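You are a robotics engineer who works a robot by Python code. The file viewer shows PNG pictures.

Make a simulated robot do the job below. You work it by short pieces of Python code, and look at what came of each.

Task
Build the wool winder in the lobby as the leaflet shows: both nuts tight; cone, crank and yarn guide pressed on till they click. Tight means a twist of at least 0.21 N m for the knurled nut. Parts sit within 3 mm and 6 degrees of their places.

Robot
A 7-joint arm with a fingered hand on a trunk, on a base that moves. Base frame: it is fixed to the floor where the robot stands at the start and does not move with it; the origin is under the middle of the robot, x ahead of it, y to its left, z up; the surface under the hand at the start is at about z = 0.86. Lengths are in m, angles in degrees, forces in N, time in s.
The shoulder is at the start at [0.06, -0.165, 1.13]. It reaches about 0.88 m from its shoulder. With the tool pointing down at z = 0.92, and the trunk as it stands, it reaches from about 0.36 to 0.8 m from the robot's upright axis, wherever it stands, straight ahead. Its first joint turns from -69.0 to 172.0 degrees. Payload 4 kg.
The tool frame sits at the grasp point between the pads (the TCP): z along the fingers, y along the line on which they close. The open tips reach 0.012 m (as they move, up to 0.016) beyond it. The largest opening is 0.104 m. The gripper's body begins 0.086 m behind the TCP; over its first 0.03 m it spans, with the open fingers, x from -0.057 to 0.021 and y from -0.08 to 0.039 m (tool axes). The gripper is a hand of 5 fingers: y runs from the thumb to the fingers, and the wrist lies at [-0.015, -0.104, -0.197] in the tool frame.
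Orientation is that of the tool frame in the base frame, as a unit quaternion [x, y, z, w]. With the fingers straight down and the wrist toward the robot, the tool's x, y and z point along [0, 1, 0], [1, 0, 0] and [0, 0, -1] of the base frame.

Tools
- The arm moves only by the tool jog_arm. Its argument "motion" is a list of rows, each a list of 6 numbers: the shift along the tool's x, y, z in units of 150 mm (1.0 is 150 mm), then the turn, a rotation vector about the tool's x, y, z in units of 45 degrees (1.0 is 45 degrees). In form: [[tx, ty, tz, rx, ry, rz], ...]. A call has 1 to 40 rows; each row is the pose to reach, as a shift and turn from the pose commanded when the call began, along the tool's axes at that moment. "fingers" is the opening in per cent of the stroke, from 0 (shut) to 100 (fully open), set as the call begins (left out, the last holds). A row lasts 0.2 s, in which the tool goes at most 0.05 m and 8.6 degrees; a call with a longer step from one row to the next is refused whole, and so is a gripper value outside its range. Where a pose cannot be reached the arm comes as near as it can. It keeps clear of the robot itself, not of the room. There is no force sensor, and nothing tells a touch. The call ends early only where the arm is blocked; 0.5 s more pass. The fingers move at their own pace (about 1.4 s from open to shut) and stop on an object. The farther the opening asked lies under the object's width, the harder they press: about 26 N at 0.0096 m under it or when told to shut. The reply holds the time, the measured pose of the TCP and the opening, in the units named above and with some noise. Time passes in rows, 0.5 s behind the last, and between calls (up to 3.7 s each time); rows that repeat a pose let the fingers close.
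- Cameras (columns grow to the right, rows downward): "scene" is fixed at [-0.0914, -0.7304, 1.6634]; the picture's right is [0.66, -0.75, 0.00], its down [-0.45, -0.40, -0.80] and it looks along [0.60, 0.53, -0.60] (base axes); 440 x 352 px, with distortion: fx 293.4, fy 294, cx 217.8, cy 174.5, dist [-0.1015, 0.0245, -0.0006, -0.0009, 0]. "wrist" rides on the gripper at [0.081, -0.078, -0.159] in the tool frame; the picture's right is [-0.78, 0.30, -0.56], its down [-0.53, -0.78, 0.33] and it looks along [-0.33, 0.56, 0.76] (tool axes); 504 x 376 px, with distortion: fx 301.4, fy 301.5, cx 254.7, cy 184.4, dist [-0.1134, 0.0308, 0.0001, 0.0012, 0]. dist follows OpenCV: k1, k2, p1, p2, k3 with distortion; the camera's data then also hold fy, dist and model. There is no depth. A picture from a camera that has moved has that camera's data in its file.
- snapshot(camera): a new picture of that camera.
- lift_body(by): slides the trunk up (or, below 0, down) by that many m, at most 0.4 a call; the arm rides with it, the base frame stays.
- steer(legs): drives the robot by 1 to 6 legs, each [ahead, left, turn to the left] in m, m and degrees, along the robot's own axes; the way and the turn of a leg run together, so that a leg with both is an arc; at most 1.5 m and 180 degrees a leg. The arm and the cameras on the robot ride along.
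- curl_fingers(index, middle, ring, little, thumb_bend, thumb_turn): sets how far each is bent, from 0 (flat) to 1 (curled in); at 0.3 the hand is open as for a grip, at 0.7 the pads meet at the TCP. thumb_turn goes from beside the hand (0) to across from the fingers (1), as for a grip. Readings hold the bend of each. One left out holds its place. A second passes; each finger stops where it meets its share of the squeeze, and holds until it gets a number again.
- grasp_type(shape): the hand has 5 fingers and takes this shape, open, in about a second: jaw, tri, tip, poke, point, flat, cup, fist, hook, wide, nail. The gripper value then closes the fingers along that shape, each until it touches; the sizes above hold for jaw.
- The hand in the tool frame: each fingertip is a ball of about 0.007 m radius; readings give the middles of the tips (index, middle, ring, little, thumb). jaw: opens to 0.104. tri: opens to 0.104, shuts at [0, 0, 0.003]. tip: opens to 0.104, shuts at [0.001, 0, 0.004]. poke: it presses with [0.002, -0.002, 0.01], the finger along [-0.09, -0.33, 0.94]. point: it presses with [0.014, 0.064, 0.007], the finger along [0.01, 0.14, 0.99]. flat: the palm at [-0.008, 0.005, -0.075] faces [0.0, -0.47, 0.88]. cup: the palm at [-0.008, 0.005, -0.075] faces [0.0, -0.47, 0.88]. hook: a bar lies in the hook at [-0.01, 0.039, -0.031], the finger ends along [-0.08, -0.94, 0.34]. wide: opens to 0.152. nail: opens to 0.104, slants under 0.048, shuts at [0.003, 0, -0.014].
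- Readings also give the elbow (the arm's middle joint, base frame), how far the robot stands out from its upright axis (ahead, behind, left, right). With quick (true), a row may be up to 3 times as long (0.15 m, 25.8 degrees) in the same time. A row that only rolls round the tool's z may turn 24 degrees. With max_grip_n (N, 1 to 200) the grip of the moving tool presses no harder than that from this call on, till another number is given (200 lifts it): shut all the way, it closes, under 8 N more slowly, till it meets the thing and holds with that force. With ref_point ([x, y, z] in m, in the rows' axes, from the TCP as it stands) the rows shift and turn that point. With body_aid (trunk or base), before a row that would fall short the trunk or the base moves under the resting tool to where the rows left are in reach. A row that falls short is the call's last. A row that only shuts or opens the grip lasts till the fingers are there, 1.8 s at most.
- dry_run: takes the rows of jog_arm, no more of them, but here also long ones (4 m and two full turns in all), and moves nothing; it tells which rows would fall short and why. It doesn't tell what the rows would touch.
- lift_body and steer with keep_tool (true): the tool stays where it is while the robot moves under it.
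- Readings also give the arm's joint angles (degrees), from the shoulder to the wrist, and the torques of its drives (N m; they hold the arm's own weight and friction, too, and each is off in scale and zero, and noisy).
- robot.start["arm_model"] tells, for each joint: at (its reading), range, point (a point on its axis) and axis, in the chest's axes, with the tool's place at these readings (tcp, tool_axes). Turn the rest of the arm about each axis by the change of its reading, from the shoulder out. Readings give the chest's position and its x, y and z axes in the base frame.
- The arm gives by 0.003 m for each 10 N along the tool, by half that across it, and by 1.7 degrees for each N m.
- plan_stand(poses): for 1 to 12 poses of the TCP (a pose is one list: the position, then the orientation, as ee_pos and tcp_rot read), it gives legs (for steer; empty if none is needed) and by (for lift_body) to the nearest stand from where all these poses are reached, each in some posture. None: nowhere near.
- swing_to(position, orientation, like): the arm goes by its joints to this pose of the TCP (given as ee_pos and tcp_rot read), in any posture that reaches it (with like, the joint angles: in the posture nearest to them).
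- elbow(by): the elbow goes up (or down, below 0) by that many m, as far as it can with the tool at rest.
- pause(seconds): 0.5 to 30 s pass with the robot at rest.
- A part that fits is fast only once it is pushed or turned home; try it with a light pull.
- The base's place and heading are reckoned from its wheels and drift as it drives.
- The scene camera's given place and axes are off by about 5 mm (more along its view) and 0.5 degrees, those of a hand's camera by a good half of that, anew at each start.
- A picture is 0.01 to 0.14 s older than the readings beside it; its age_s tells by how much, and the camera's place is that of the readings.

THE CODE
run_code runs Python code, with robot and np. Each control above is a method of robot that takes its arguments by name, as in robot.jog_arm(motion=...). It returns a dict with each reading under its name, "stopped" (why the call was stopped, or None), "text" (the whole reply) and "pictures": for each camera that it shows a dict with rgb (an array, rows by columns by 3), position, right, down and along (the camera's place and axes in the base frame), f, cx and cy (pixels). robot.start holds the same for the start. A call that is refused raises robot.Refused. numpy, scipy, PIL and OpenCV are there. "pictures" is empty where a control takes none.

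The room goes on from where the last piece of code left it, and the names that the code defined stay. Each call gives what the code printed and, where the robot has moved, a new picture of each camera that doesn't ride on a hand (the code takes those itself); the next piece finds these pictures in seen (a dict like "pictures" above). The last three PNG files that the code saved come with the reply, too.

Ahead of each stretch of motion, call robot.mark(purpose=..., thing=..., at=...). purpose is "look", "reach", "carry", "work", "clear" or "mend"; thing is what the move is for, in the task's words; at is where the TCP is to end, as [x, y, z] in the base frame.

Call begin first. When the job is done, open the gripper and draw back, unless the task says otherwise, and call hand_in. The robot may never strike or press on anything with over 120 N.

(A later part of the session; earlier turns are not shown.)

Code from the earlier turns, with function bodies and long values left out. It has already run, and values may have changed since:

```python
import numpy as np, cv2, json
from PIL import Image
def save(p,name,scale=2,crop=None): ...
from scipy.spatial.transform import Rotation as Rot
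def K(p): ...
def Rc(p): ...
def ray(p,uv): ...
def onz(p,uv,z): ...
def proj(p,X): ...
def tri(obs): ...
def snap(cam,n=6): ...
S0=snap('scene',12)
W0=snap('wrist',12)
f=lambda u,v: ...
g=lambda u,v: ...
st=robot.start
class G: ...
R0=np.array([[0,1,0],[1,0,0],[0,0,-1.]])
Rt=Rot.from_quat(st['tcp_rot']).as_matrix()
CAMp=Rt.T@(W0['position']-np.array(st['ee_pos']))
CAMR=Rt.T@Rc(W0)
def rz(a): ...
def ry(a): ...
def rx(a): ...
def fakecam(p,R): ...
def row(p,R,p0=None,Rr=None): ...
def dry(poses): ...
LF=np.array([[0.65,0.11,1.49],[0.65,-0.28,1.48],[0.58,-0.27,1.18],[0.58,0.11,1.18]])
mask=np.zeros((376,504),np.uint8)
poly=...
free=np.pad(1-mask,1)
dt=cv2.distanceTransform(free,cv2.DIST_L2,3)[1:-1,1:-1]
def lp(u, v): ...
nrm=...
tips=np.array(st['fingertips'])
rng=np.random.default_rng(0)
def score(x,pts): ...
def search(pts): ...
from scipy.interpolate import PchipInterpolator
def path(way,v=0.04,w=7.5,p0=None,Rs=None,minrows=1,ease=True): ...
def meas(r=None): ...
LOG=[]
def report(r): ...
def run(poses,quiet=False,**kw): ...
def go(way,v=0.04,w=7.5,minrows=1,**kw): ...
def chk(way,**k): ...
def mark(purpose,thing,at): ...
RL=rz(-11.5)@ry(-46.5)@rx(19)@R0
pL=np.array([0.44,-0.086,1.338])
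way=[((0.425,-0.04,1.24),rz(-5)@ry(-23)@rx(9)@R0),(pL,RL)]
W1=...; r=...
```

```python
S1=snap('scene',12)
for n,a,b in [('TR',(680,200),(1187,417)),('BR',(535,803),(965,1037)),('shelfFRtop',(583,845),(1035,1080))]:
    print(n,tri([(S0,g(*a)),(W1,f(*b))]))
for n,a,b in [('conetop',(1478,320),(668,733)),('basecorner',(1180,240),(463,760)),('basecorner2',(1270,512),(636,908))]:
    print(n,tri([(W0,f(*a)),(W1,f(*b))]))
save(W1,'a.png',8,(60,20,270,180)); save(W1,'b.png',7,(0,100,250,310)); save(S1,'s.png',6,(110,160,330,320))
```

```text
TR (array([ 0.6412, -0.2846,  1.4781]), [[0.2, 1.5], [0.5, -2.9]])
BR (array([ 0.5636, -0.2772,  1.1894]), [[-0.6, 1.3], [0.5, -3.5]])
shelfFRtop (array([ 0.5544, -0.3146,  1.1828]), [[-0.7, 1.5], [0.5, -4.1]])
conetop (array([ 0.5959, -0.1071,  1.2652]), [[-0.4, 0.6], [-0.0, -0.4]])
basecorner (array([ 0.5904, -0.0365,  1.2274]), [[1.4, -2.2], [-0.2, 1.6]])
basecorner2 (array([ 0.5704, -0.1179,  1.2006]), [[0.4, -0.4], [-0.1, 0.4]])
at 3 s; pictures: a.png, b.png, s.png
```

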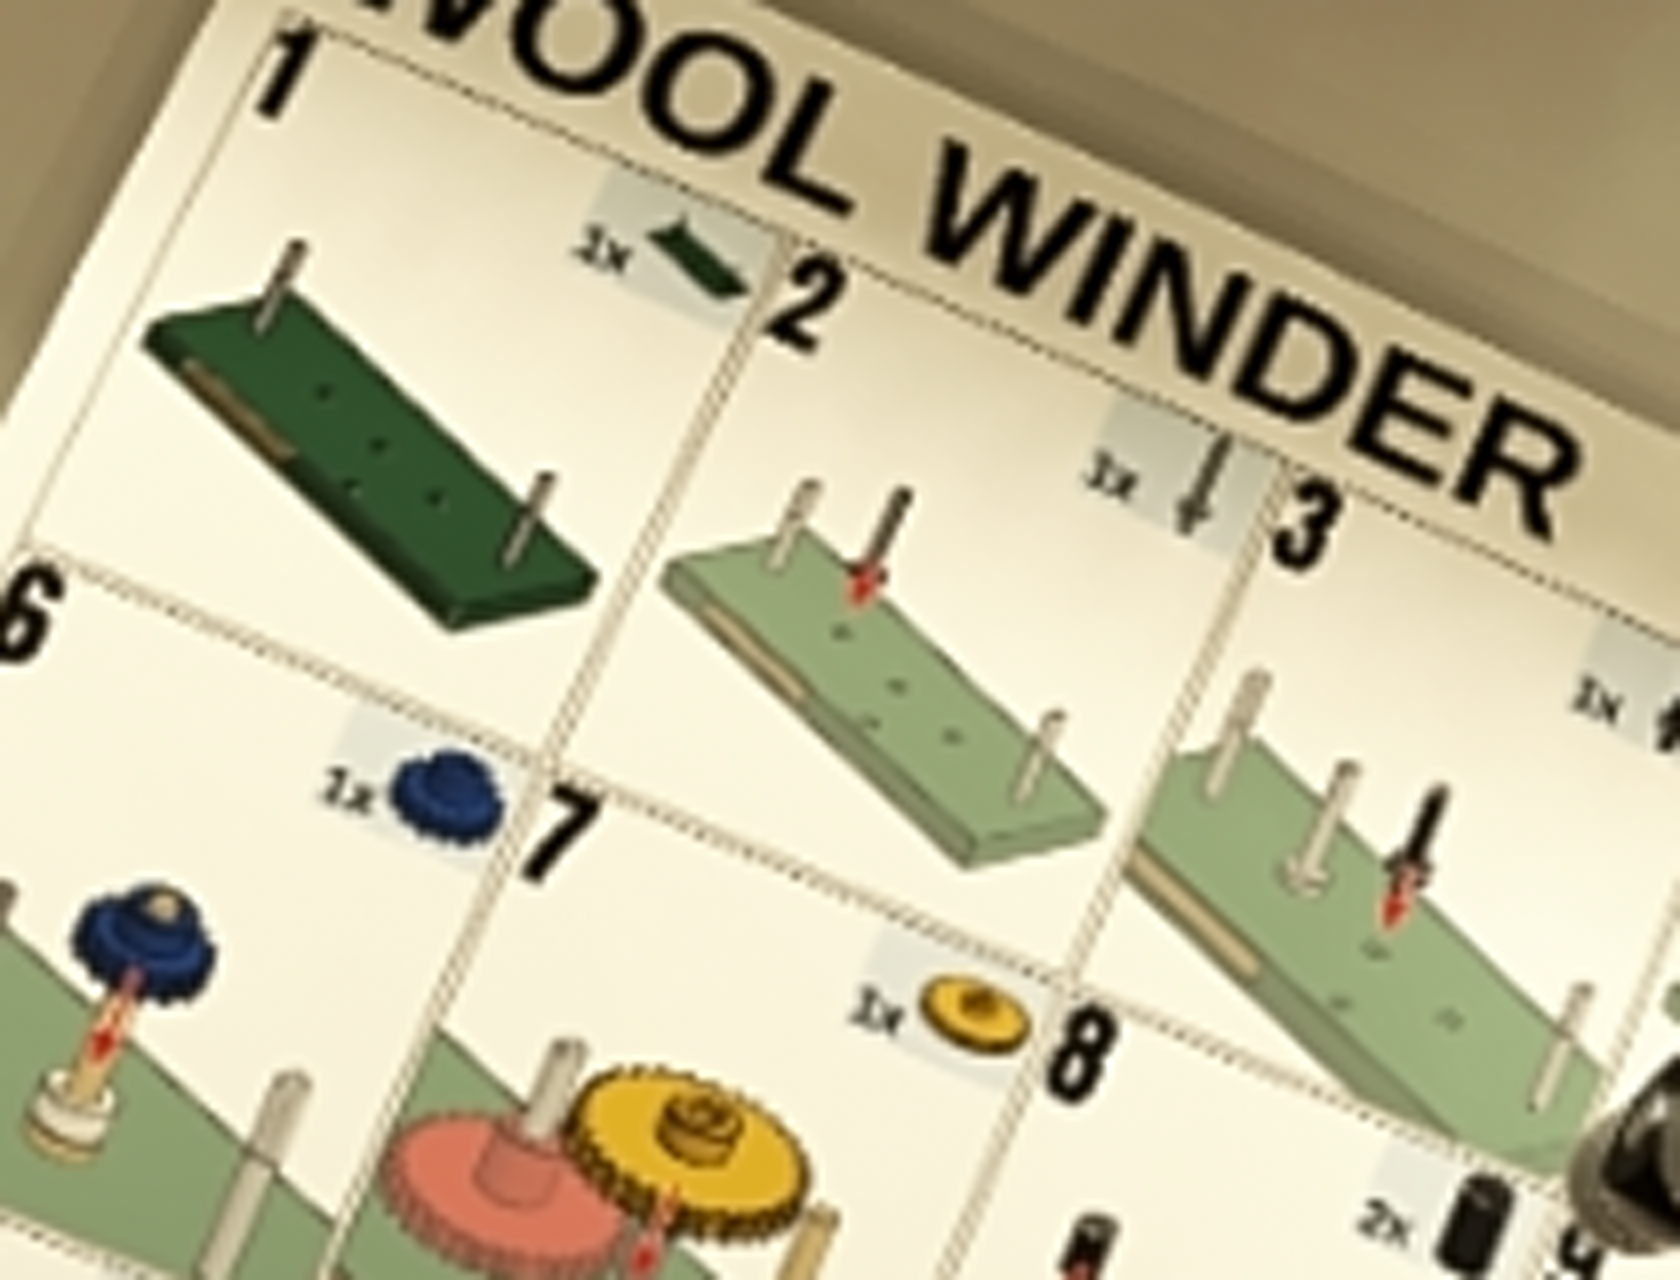

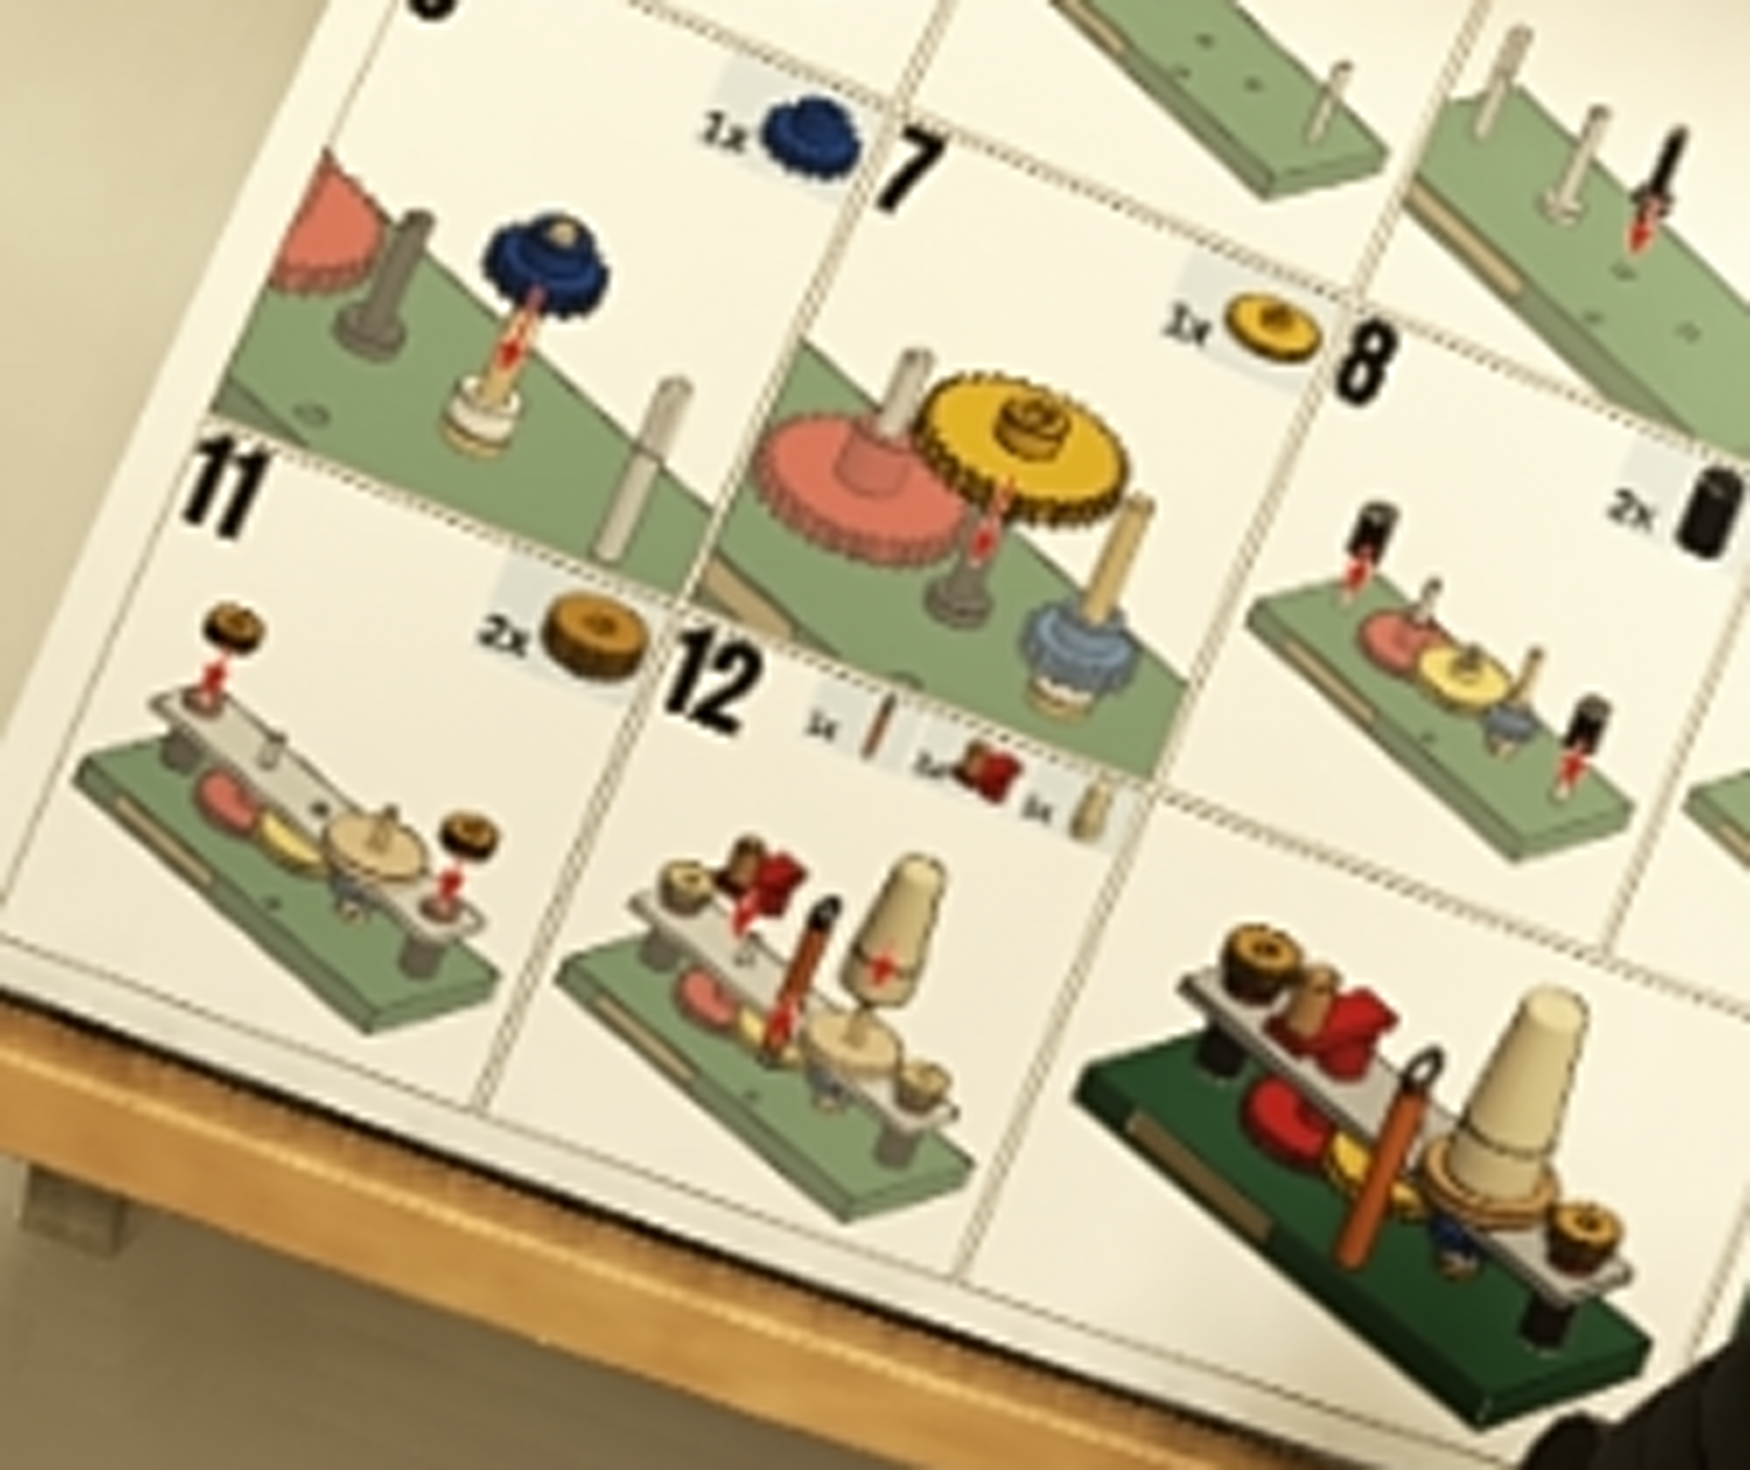

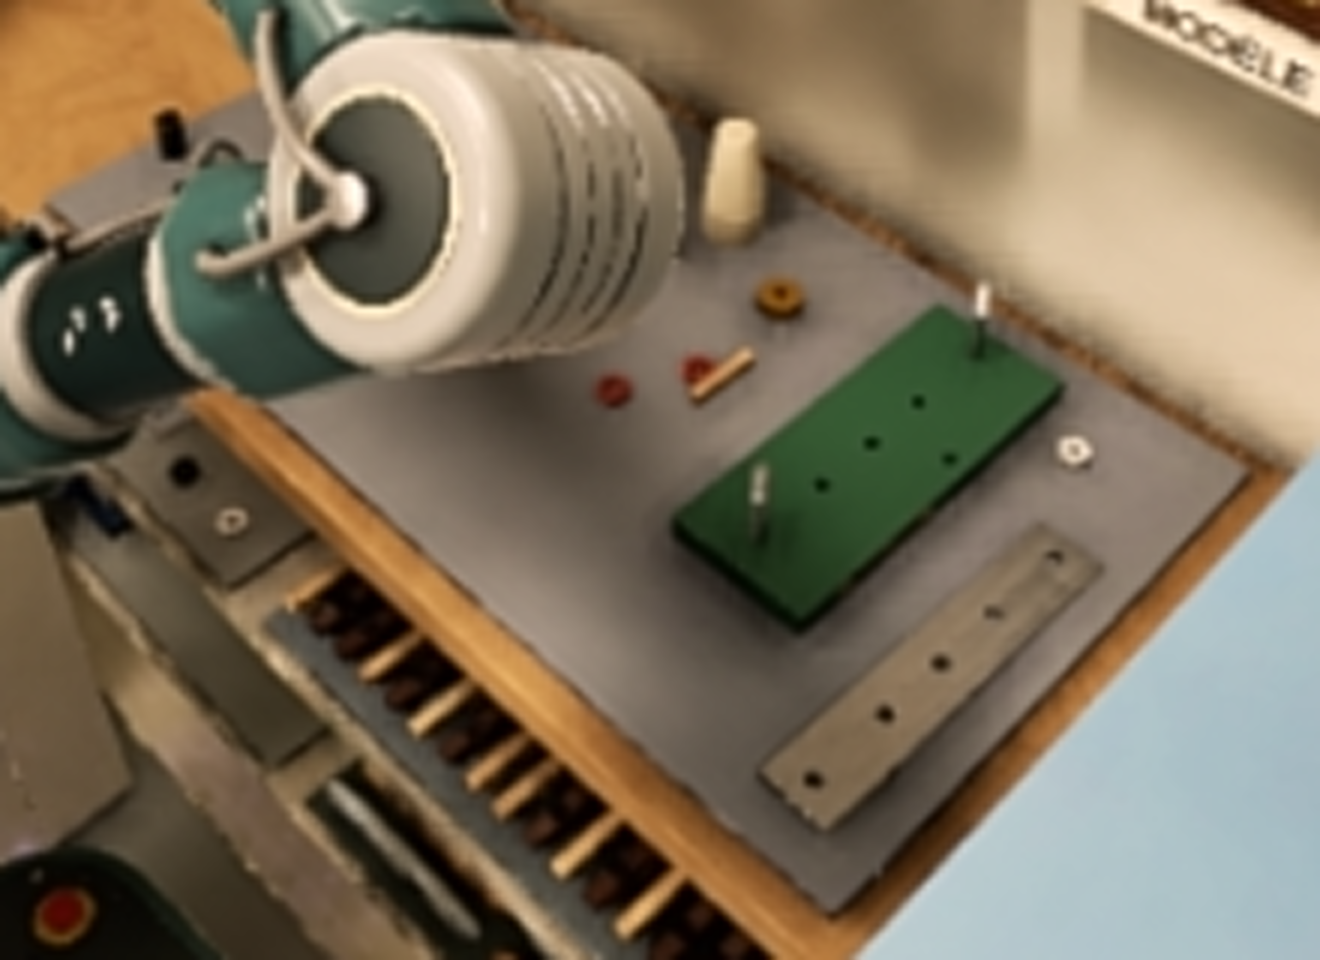

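```python
LF=np.array([[0.647,0.10,1.478],[0.638,-0.285,1.475],[0.562,-0.277,1.185],[0.570,0.108,1.185]])
print(proj(W1,LF)*3)
nrm=np.cross(LF[1]-LF[0],LF[3]-LF[0]); nrm/=np.linalg.norm(nrm)
if nrm[0]>0:nrm=-nrm
pts=np.array([lp(u,v) for u in np.linspace(.58,.98,5) for v in np.linspace(.12,.93,5)])
s_,x=search(pts); print(s_,x)
R=rz(x[3])@ry(-x[4])@rx(x[5])@R0; p=x[:3]
chk([(p,R)])
```

```text
[[ 372.8182    0.7183]
 [1189.2967  414.2929]
 [ 962.199  1035.6261]
 [  19.8535  761.5096]]
85.19002257175687 [ 0.5038 -0.2534  1.3537 -0.7013 51.3801  6.6684]
6 every row is in reach
at 3 s; pictures: scene
```

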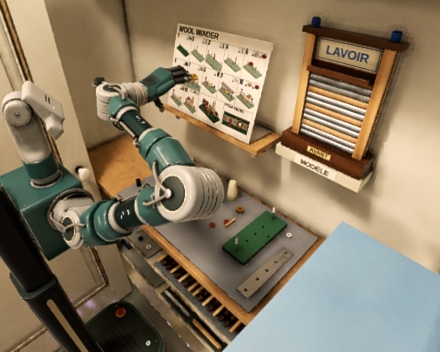

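```python
for n,a in [('bluecorner',f(1028,665)),('bluefront',f(680,1056)),('modeleFL',f(828,462)),('modeleFR',f(1073,573)),('modeleBR',f(1115,535)),('tablecorner',f(968,715)),('tablefront',f(745,975))]:
    print(n,[onz(S0,a,z).round(3).tolist() for z in (0.86,0.95,1.05,1.15,1.2)])
print(tri([(S0,f(828,440)),(W1,f(1073,990))]))
print(tri([(S0,f(948,60)),(W1,f(1422,370))]))
```

```text
bluecorner [[0.807, -0.574, 0.86], [0.706, -0.591, 0.95], [0.594, -0.611, 1.05], [0.483, -0.63, 1.15], [0.427, -0.64, 1.2]]
bluefront [[0.157, -0.54, 0.86], [0.129, -0.561, 0.95], [0.098, -0.585, 1.05], [0.067, -0.609, 1.15], [0.052, -0.621, 1.2]]
modeleFL [[1.042, -0.12, 0.86], [0.915, -0.188, 0.95], [0.774, -0.264, 1.05], [0.633, -0.34, 1.15], [0.562, -0.378, 1.2]]
modeleFR [[1.03, -0.55, 0.86], [0.904, -0.57, 0.95], [0.765, -0.593, 1.05], [0.625, -0.615, 1.15], [0.555, -0.627, 1.2]]
modeleBR [[1.166, -0.568, 0.86], [1.025, -0.586, 0.95], [0.869, -0.606, 1.05], [0.712, -0.626, 1.15], [0.634, -0.636, 1.2]]
tablecorner [[0.678, -0.552, 0.86], [0.592, -0.572, 0.95], [0.496, -0.594, 1.05], [0.4, -0.616, 1.15], [0.353, -0.627, 1.2]]
tablefront [[0.251, -0.538, 0.86], [0.213, -0.56, 0.95], [0.17, -0.584, 1.05], [0.128, -0.608, 1.15], [0.106, -0.62, 1.2]]
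(array([ 0.6   , -0.3542,  1.1979]), [[-0.0, 0.1], [0.0, -0.2]])
(array([ 0.6398, -0.3988,  1.5532]), [[0.1, 0.8], [0.3, -1.3]])
at 3 s; pictures: none, as the robot has not moved
```

```python
p=np.array([0.497,-0.255,1.354])
mark('look','leaflet',p)
r=go([(p,R)])
W2=snap('wrist',10); save(W2,'w.png',3)
S2=snap('scene',12)
```

```text
t 4.4 stop None pos [ 0.4953 -0.2528  1.3542] err mm [-1.7  2.2  0.2] rot [-0.2  0.2  0.3] gap 0.1038 q [144.5, 76.6, -94.2, 120.4, 65.7, -59.2, 52.9]
at 4 s; pictures: scene, w.png
```

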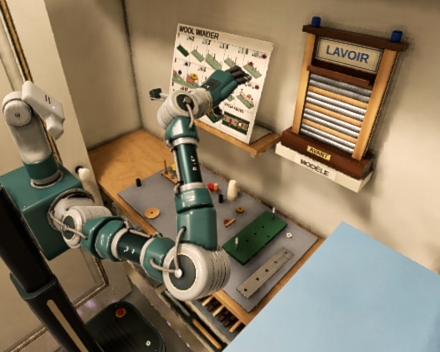

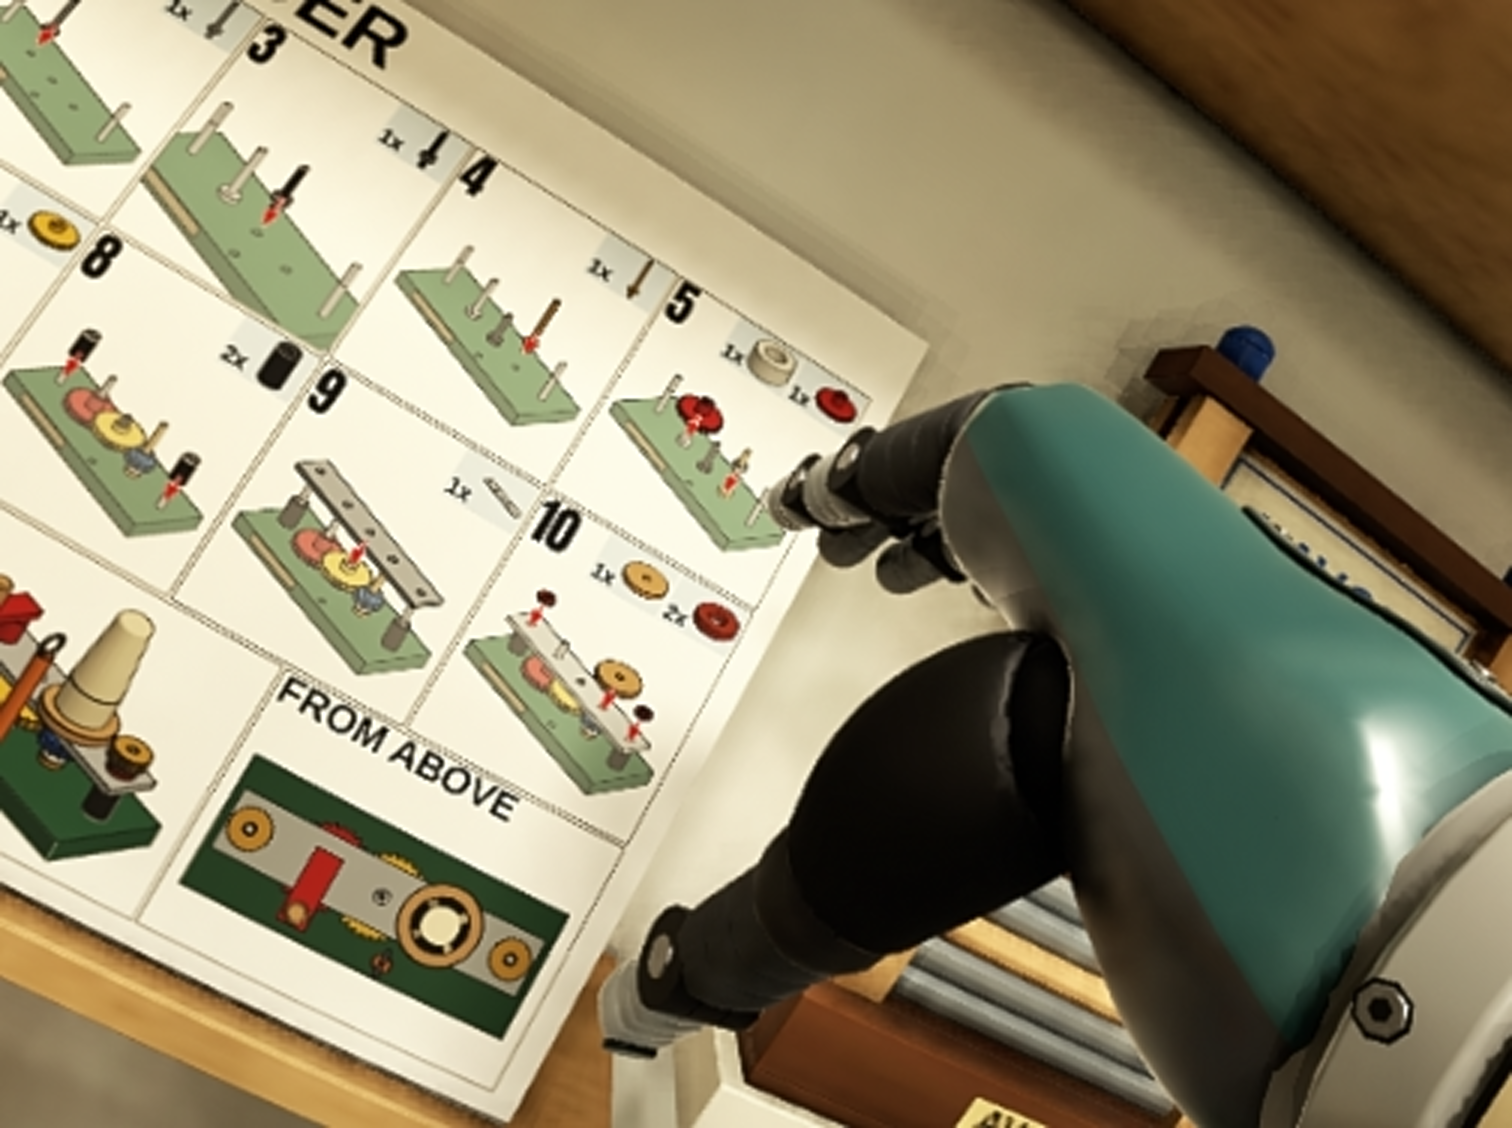

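```python
def rectify(p,o,eu,ev,W,H):
    u,v=np.meshgrid((np.arange(W)+.5)/W,(np.arange(H)+.5)/H)
    X=o+u[...,None]*eu+v[...,None]*ev
    c=(X.reshape(-1,3)-p['position'])@Rc(p); x=c[:,0]/c[:,2]; y=c[:,1]/c[:,2]
    k1,k2,p1,p2,k3=p['dist']; r2=x*x+y*y; a=1+k1*r2+k2*r2*r2
    xd=x*a+2*p1*x*y+p2*(r2+2*x*x); yd=y*a+p1*(r2+2*y*y)+2*p2*x*y
    mx=(xd*p['f']+p['cx']).reshape(H,W).astype(np.float32); my=(yd*p['fy']+p['cy']).reshape(H,W).astype(np.float32)
    return cv2.remap(p['rgb'],mx,my,cv2.INTER_LANCZOS4)
eu=LF[1]-LF[0]; ev=LF[3]-LF[0]
Image.fromarray(rectify(W2,lp(.52,.08),eu*.5,ev*.62,1500,1440)).save('a.png')
Image.fromarray(rectify(W2,lp(.34,.64),eu*.68,ev*.36,1800,740)).save('b.png')
Image.fromarray(rectify(W0,lp(.12,.64),eu*.6,ev*.36,1800,840)).save('c.png')
```

```text
at 4 s; pictures: a.png, b.png, c.png
```

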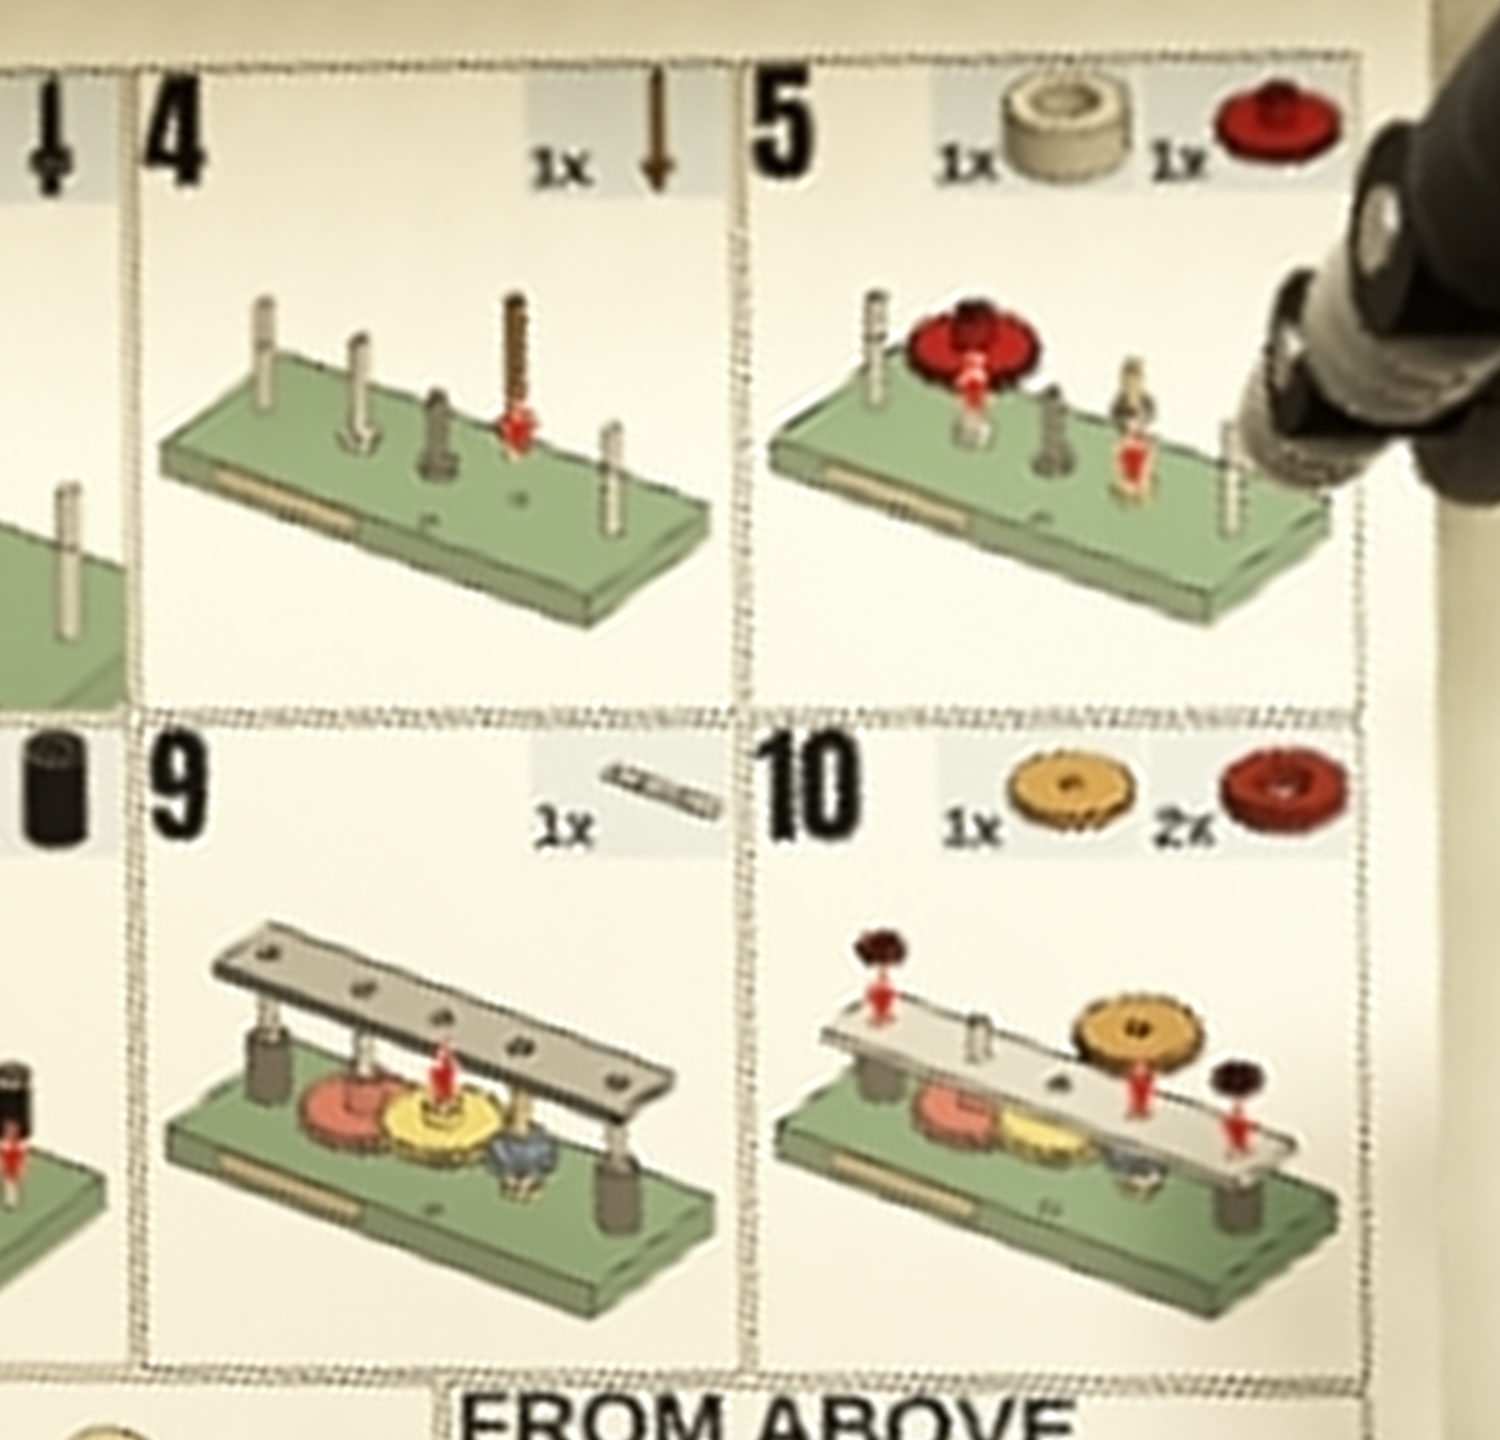

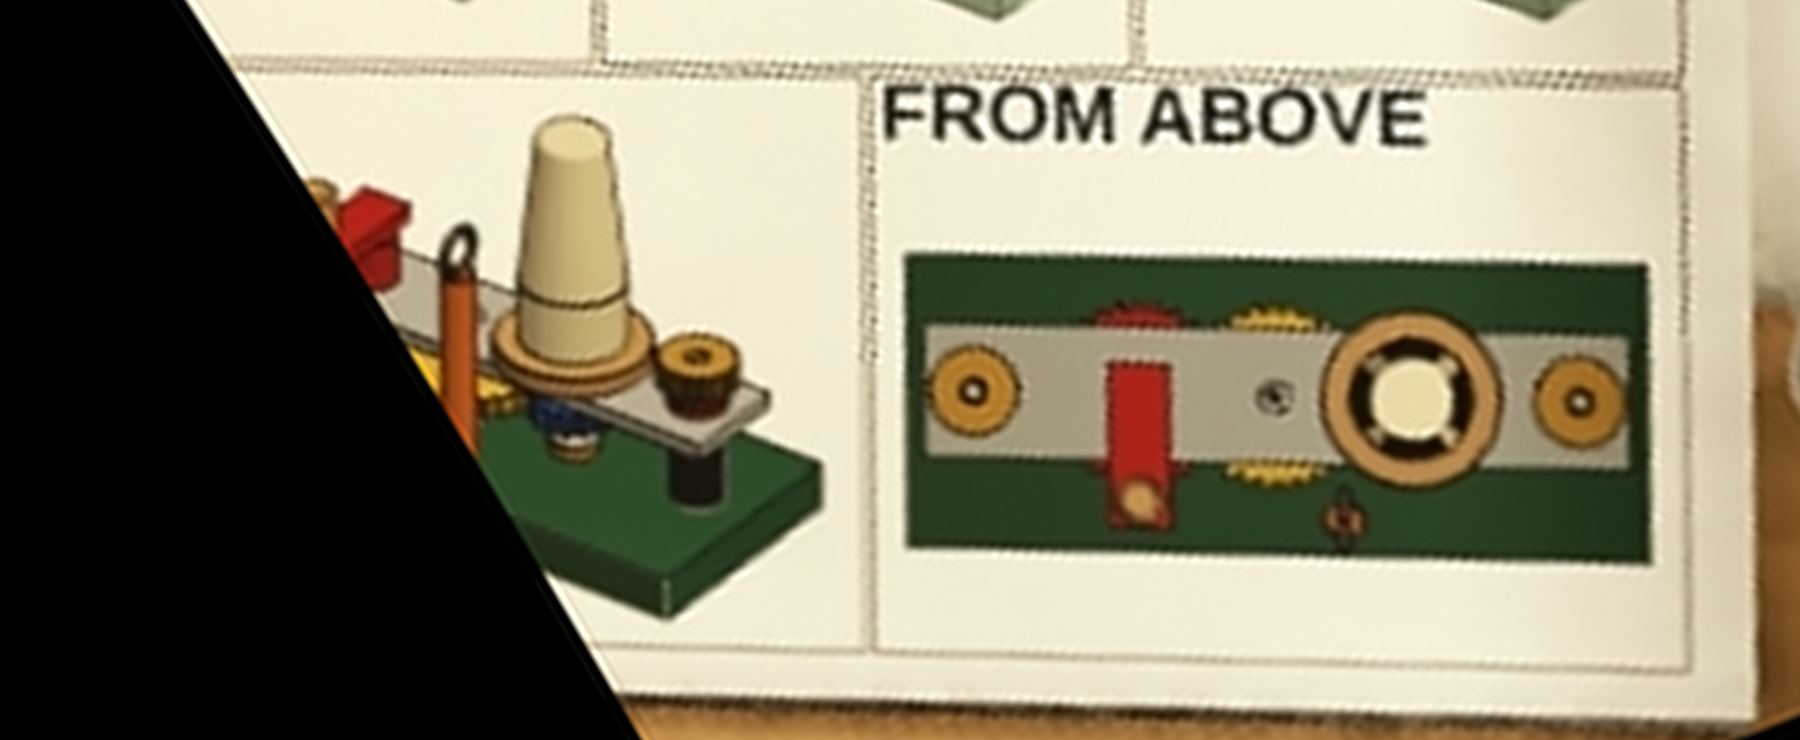

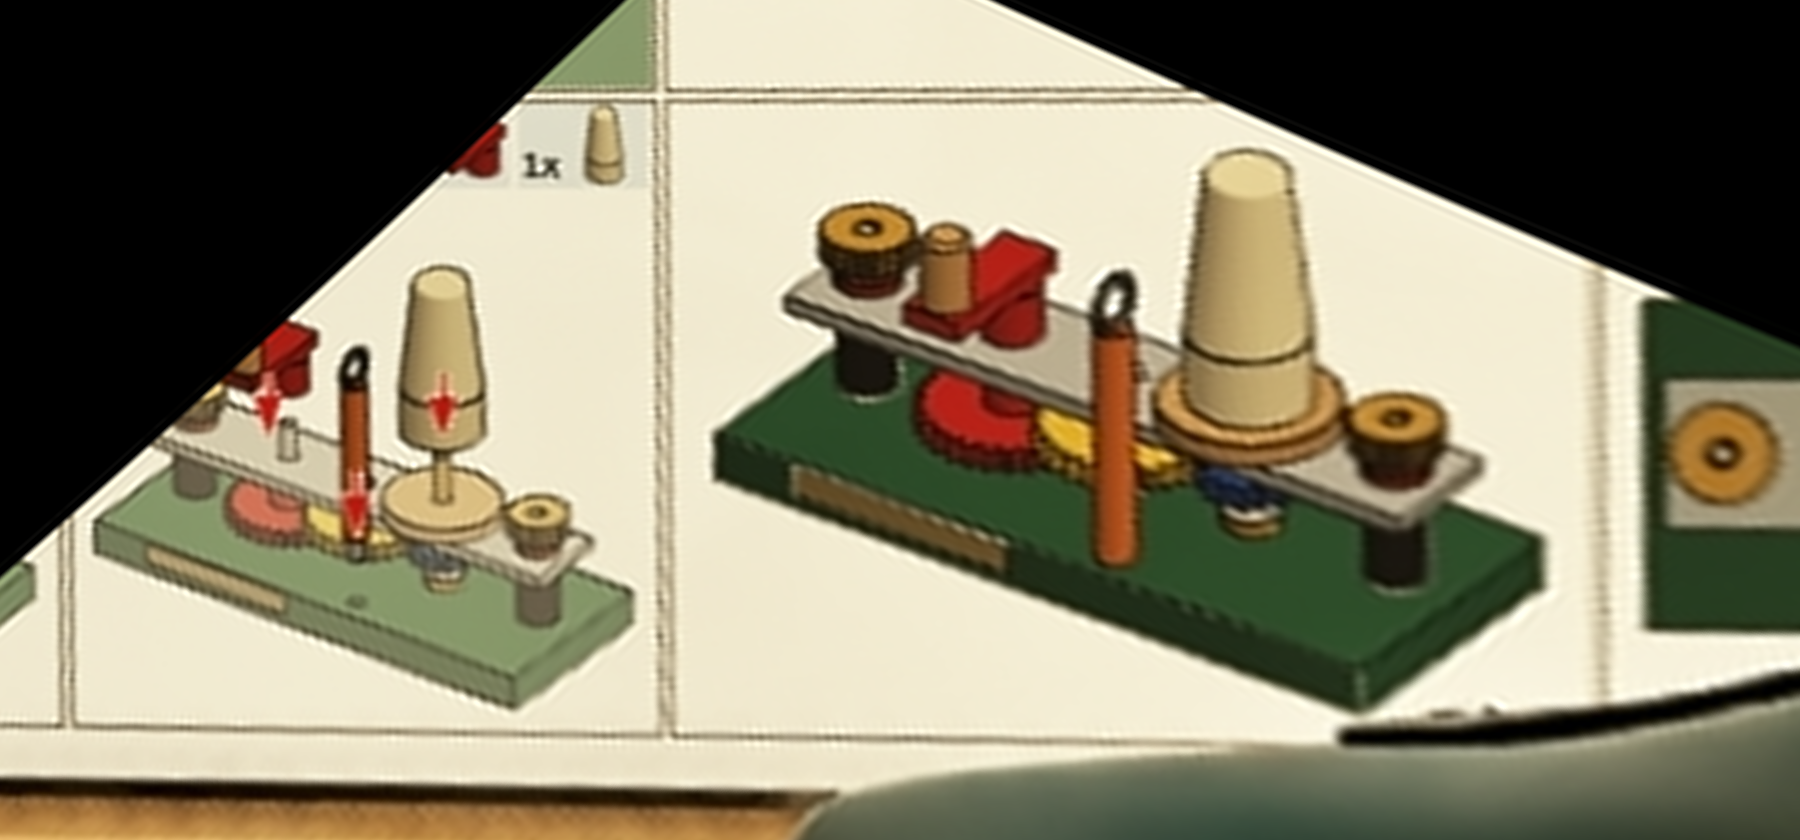

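```python
AM=robot.start['arm_model']; Q0=np.array(AM['at']); PT=np.array(AM['point']); AX=np.array(AM['axis']); AX/=np.linalg.norm(AX,axis=1,keepdims=True)
RG=np.array(AM['range']); TC=np.array(AM['tcp']); TA=np.array(AM['tool_axes']).T
def fk(q,chest=np.array([0.002,-0.002,1.1304])):
    Rm=np.eye(3); t=np.zeros(3); pts=[];axs=[]
    for i in range(7):
        pts.append(Rm@PT[i]+t+chest); axs.append(Rm@AX[i])
        Ri=Rot.from_rotvec(AX[i]*np.radians(q[i]-Q0[i])).as_matrix()
        t=t+Rm@(PT[i]-Ri@PT[i]); Rm=Rm@Ri
    return Rm@TC+t+chest,Rm@TA,np.array(pts),np.array(axs)
def jac(q,chest=np.array([0.002,-0.002,1.1304])):
    p,R,pts,axs=fk(q,chest); return np.r_[np.cross(axs,p-pts).T,axs.T]
def ik(p,R,q,chest=np.array([0.002,-0.002,1.1304]),it=60):
    q=np.array(q,float); mid=RG.mean(1); half=(RG[:,1]-RG[:,0])/2
    for k in range(it):
        pp,RR,pts,axs=fk(q,chest); J=np.r_[np.cross(axs,pp-pts).T,axs.T*0.3]
        e=np.r_[p-pp,0.3*Rot.from_matrix(R@RR.T).as_rotvec()]
        Jp=J.T@np.linalg.inv(J@J.T+1e-4*np.eye(6)); z=-((q-mid)/half)**5*0.1
        dq=Jp@e+(np.eye(7)-np.linalg.pinv(J)@J)@z
        m=np.abs(dq).max(); dq*=min(1,0.2/m); q=np.clip(q+np.degrees(dq),RG[:,0],RG[:,1])
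    return q,np.linalg.norm(e)
for (r,W) in [(st,W0),(LOG[0][2],W1),(LOG[1][2],W2)]:
    p,R=meas(r); print(R.T@(W['position']-p), np.degrees(Rot.from_matrix(CAMR.T@R.T@Rc(W)).as_rotvec()), fk(r['joint angles'],np.array(r['chest position']))[0]-p)
qq=np.array(st['joint angles'])
for h in (0,0.1,0.2,0.28):
    ch=np.array([0.002,-0.002,1.1304+h]); print('h',h)
    for p,yaw in [((0.52,0.09,0.93),0),((0.34,-0.01,0.87),0),((0.45,-0.22,0.865),0),((0.39,-0.36,0.93),0),((0.62,-0.38,0.93),0),((0.43,-0.48,0.87),-90),((0.43,-0.48,0.87),90),((0.39,-0.36,0.93),60),((0.39,-0.36,0.93),-60),((0.62,-0.38,0.93),60),((0.62,-0.38,0.93),-60)]:
        q,e=ik(np.array(p),rz(yaw)@R0,qq,ch,80); print(p,yaw,q.round(),round(e,4),fk(q,ch)[2][3].round(2))
save(S2,'s.png',6,(110,160,330,320))
```

```text
[ 0.0825 -0.077  -0.1598] [ 0. -0. -0.] [-0.0023  0.0019  0.003 ]
[ 0.0822 -0.0774 -0.1593] [ 0.1212 -0.1743  0.1205] [-0.0023  0.0049  0.0029]
[ 0.0807 -0.077  -0.1588] [ 0.1453 -0.1931  0.1244] [-0.0024  0.0026  0.0035]
h 0
(0.52, 0.09, 0.93) 0 [ 98.  16. -99. 106.  58. -82.  94.] 0.0 [ 0.39 -0.24  1.17]
(0.34, -0.01, 0.87) 0 [  92.   28. -109.  144.   44.  -97.  120.] 0.0143 [ 0.37 -0.31  1.14]
(0.45, -0.22, 0.865) 0 [ 75.  76. -88. 133.  45. -65.  67.] 0.0 [ 0.16 -0.49  1.11]
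(0.39, -0.36, 0.93) 0 [ 87. 105. -89. 131.  71. -56.  32.] 0.0 [-0.01 -0.5   1.13]
(0.62, -0.38, 0.93) 0 [ 85.  68. -84.  86.  75. -56.  21.] 0.0 [ 0.2  -0.47  1.12]
(0.43, -0.48, 0.87) -90 [ 82.  82. -92. 109.  53. -98. 117.] 0.0 [ 0.12 -0.5   1.12]
(0.43, -0.48, 0.87) 90 [  74.   79.  -81.   67.  126.  -91. -105.] 0.0 [ 0.14 -0.5   1.11]
(0.39, -0.36, 0.93) 60 [ 89.  98. -90. 110. 119. -66. -55.] 0.0 [ 0.03 -0.5   1.13]
(0.39, -0.36, 0.93) -60 [  89.   87.  -90.  135.   54. -101.  105.] 0.0 [ 0.1  -0.5   1.13]
(0.62, -0.38, 0.93) 60 [ 79.  56. -68.  53. 111. -80. -66.] 0.0 [ 0.26 -0.44  1.1 ]
(0.62, -0.38, 0.93) -60 [ 92.  56. -94.  85.  55. -88.  91.] 0.0 [ 0.27 -0.44  1.14]
h 0.1
(0.52, 0.09, 0.93) 0 [ 81.  16. -98. 103.  42. -82.  94.] 0.0 [ 0.39 -0.24  1.18]
(0.34, -0.01, 0.87) 0 [  60.   33. -102.  137.   16. -100.  104.] 0.0 [ 0.31 -0.34  1.08]
(0.45, -0.22, 0.865) 0 [ 58.  72. -88. 125.  27. -57.  74.] 0.0 [ 0.17 -0.48  1.16]
(0.39, -0.36, 0.93) 0 [ 68. 101. -93. 128.  50. -39.  46.] 0.0 [ 0.02 -0.5   1.25]
(0.62, -0.38, 0.93) 0 [ 73.  66. -85.  83.  70. -44.  24.] 0.0 [ 0.21 -0.47  1.19]
(0.43, -0.48, 0.87) -90 [ 64.  78. -89. 103.  47. -87. 124.] 0.0 [ 0.14 -0.49  1.19]
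(0.43, -0.48, 0.87) 90 [  55.   73.  -73.   60.  126.  -84. -113.] 0.0 [ 0.16 -0.49  1.17]
(0.39, -0.36, 0.93) 60 [ 74.  95. -94. 107. 121. -50. -65.] 0.0 [ 0.05 -0.51  1.23]
(0.39, -0.36, 0.93) -60 [ 69.  84. -90. 132.  39. -90. 114.] 0.0 [ 0.11 -0.5   1.21]
(0.62, -0.38, 0.93) 60 [ 67.  53. -64.  49. 110. -73. -73.] 0.0 [ 0.27 -0.42  1.15]
(0.62, -0.38, 0.93) -60 [ 78.  54. -90.  82.  47. -81.  95.] 0.0 [ 0.27 -0.43  1.19]
h 0.2
(0.52, 0.09, 0.93) 0 [ 64.  15. -94.  95.  26. -79.  89.] 0.0 [ 0.36 -0.24  1.18]
(0.34, -0.01, 0.87) 0 [ 36.  35. -93. 124.  -2. -89.  92.] 0.0 [ 0.23 -0.34  1.1 ]
(0.45, -0.22, 0.865) 0 [ 45.  64. -88. 113.  13. -50.  81.] 0.0 [ 0.18 -0.46  1.21]
(0.39, -0.36, 0.93) 0 [ 49.  91. -91. 119.  23. -30.  70.] 0.0 [ 0.07 -0.51  1.32]
(0.62, -0.38, 0.93) 0 [ 63.  61. -86.  74.  66. -33.  26.] 0.0 [ 0.22 -0.45  1.25]
(0.43, -0.48, 0.87) -90 [ 48.  69. -83.  91.  40. -79. 129.] 0.0 [ 0.16 -0.48  1.24]
(0.43, -0.48, 0.87) 90 [  41.   61.  -59.   44.  119.  -83. -122.] 0.0 [ 0.19 -0.45  1.2 ]
(0.39, -0.36, 0.93) 60 [ 53.  87. -88.  99. 127. -37. -78.] 0.0 [ 0.09 -0.5   1.31]
(0.39, -0.36, 0.93) -60 [ 49.  77. -87. 123.  27. -83. 122.] 0.0 [ 0.13 -0.49  1.27]
(0.62, -0.38, 0.93) 60 [ 58.  44. -57.  35. 107. -70. -84.] 0.0 [ 0.28 -0.39  1.2 ]
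(0.62, -0.38, 0.93) -60 [ 65.  50. -86.  74.  40. -73.  98.] 0.0 [ 0.27 -0.41  1.23]
h 0.28
(0.52, 0.09, 0.93) 0 [ 52.  13. -91.  85.  16. -72.  86.] 0.0 [ 0.32 -0.22  1.2 ]
(0.34, -0.01, 0.87) 0 [ 26.  33. -89. 110. -10. -77.  92.] 0.0 [ 0.19 -0.33  1.15]
(0.45, -0.22, 0.865) 0 [ 37.  57. -87. 100.   4. -43.  85.] 0.0 [ 0.18 -0.44  1.25]
(0.39, -0.36, 0.93) 0 [ 38.  82. -89. 108.   4. -26.  87.] 0.0 [ 0.1  -0.5   1.36]
(0.62, -0.38, 0.93) 0 [ 58.  54. -90.  63.  67. -23.  24.] 0.0 [ 0.24 -0.43  1.3 ]
(0.43, -0.48, 0.87) -90 [ 38.  60. -78.  78.  34. -72. 129.] 0.0 [ 0.18 -0.45  1.27]
(0.43, -0.48, 0.87) 90 [  47.   40.  -53.    3.  107.  -87. -143.] 0.0037 [ 0.27 -0.37  1.24]
(0.39, -0.36, 0.93) 60 [ 29.  78. -70.  88. 129. -34. -87.] 0.0 [ 0.11 -0.49  1.34]
(0.39, -0.36, 0.93) -60 [ 36.  69. -81. 112.  19. -77. 125.] 0.0 [ 0.14 -0.48  1.3 ]
(0.62, -0.38, 0.93) 60 [  60.   29.  -58.    3.  112.  -70. -105.] 0.0101 [ 0.33 -0.31  1.27]
(0.62, -0.38, 0.93) -60 [ 57.  43. -84.  62.  35. -65. 100.] 0.0 [ 0.28 -0.38  1.27]
at 4 s; pictures: s.png
```

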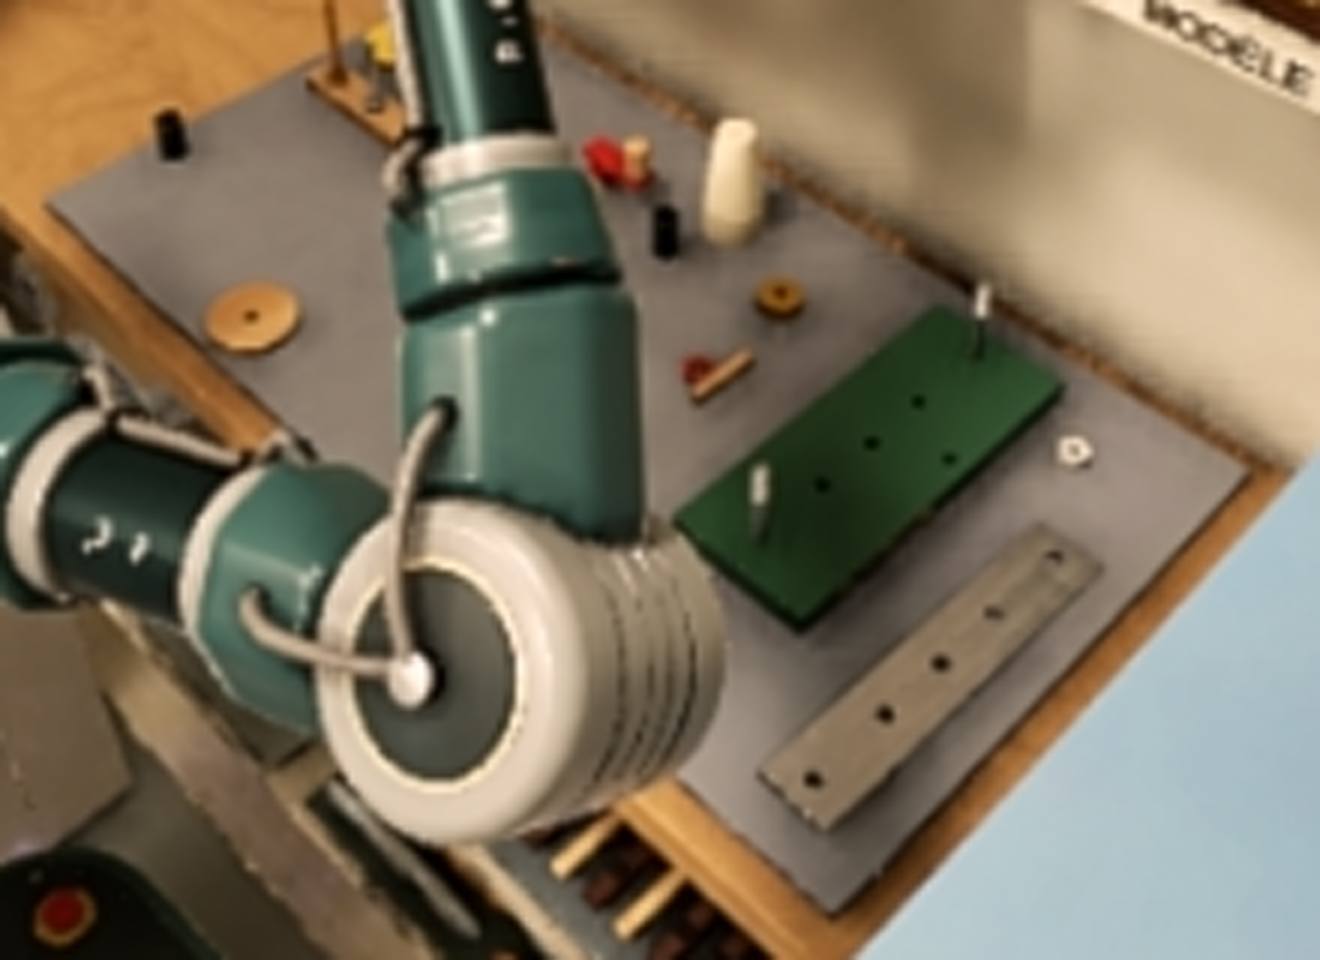

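```python
print(onz(W0,f(343,593),0.875),onz(W0,f(258,535),0.875),onz(W0,f(425,645),0.875),onz(W0,f(505,700),0.875))
mark('reach','steel shaft',(0.51,0.08,0.93))
r=robot.lift_body(by=0.1,keep_tool=True); G.last=r; print(r['text'])
way=[((0.44,-0.235,1.27),rz(0)@ry(-25)@rx(3)@R0),((0.43,-0.19,1.15),R0)]
r=chk(way)
if 'every row is in reach' in r['text']:
    r=go(way)
    W3=snap('wrist',10); save(W3,'w.png',3)
```

```text
[0.5324 0.0817 0.875 ] [0.5357 0.1279 0.875 ] [0.5306 0.0364 0.875 ] [ 0.5264 -0.0109  0.875 ]
t: 6.5
ee_pos: [0.495, -0.2542, 1.3539]
tcp_rot: [0.621, 0.651, 0.34, 0.272]
finger_gap: 0.1038
shape: jaw
bend: [0.3, 0.3, 0.3, 0.3, 0.3, 0.97]
fingertips: [[0.0053, 0.058, 0.004], [-0.0113, 0.0587, 0.0038], [-0.0277, 0.0593, 0.0003], [-0.0431, 0.0569, -0.0185], [-0.0001, -0.0591, 0.0021]]
joint angles: [139.2, 86.7, -102.1, 133.5, 51.0, -53.2, 62.0]
joint torques: [7.11, -9.13, 5.85, -2.56, -0.7, 0.55, -0.03]
elbow: [0.0886, -0.5015, 1.2548]
trunk travel left (down, up): [-0.725, 0.185]
robot x, y, heading: [-0.0014, 0.0002, 0.3]
stands out: [0.546, 0.24, 0.24, 0.576]
chest position: [0.0017, -0.0044, 1.2293]
chest axes: [[1.0, 0.0, -0.0011], [0.0, 1.0, 0.0036], [0.0011, -0.0036, 1.0]]
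8 every row is in reach

t 9.1 stop None pos [ 0.4303 -0.1868  1.1501] err mm [0.3 3.2 0.1] rot [-0.2 -0.   0.2] gap 0.1038 q [130.0, 69.4, -107.3, 134.7, 80.3, -79.1, 65.8]
at 9 s; pictures: scene, w.png
```

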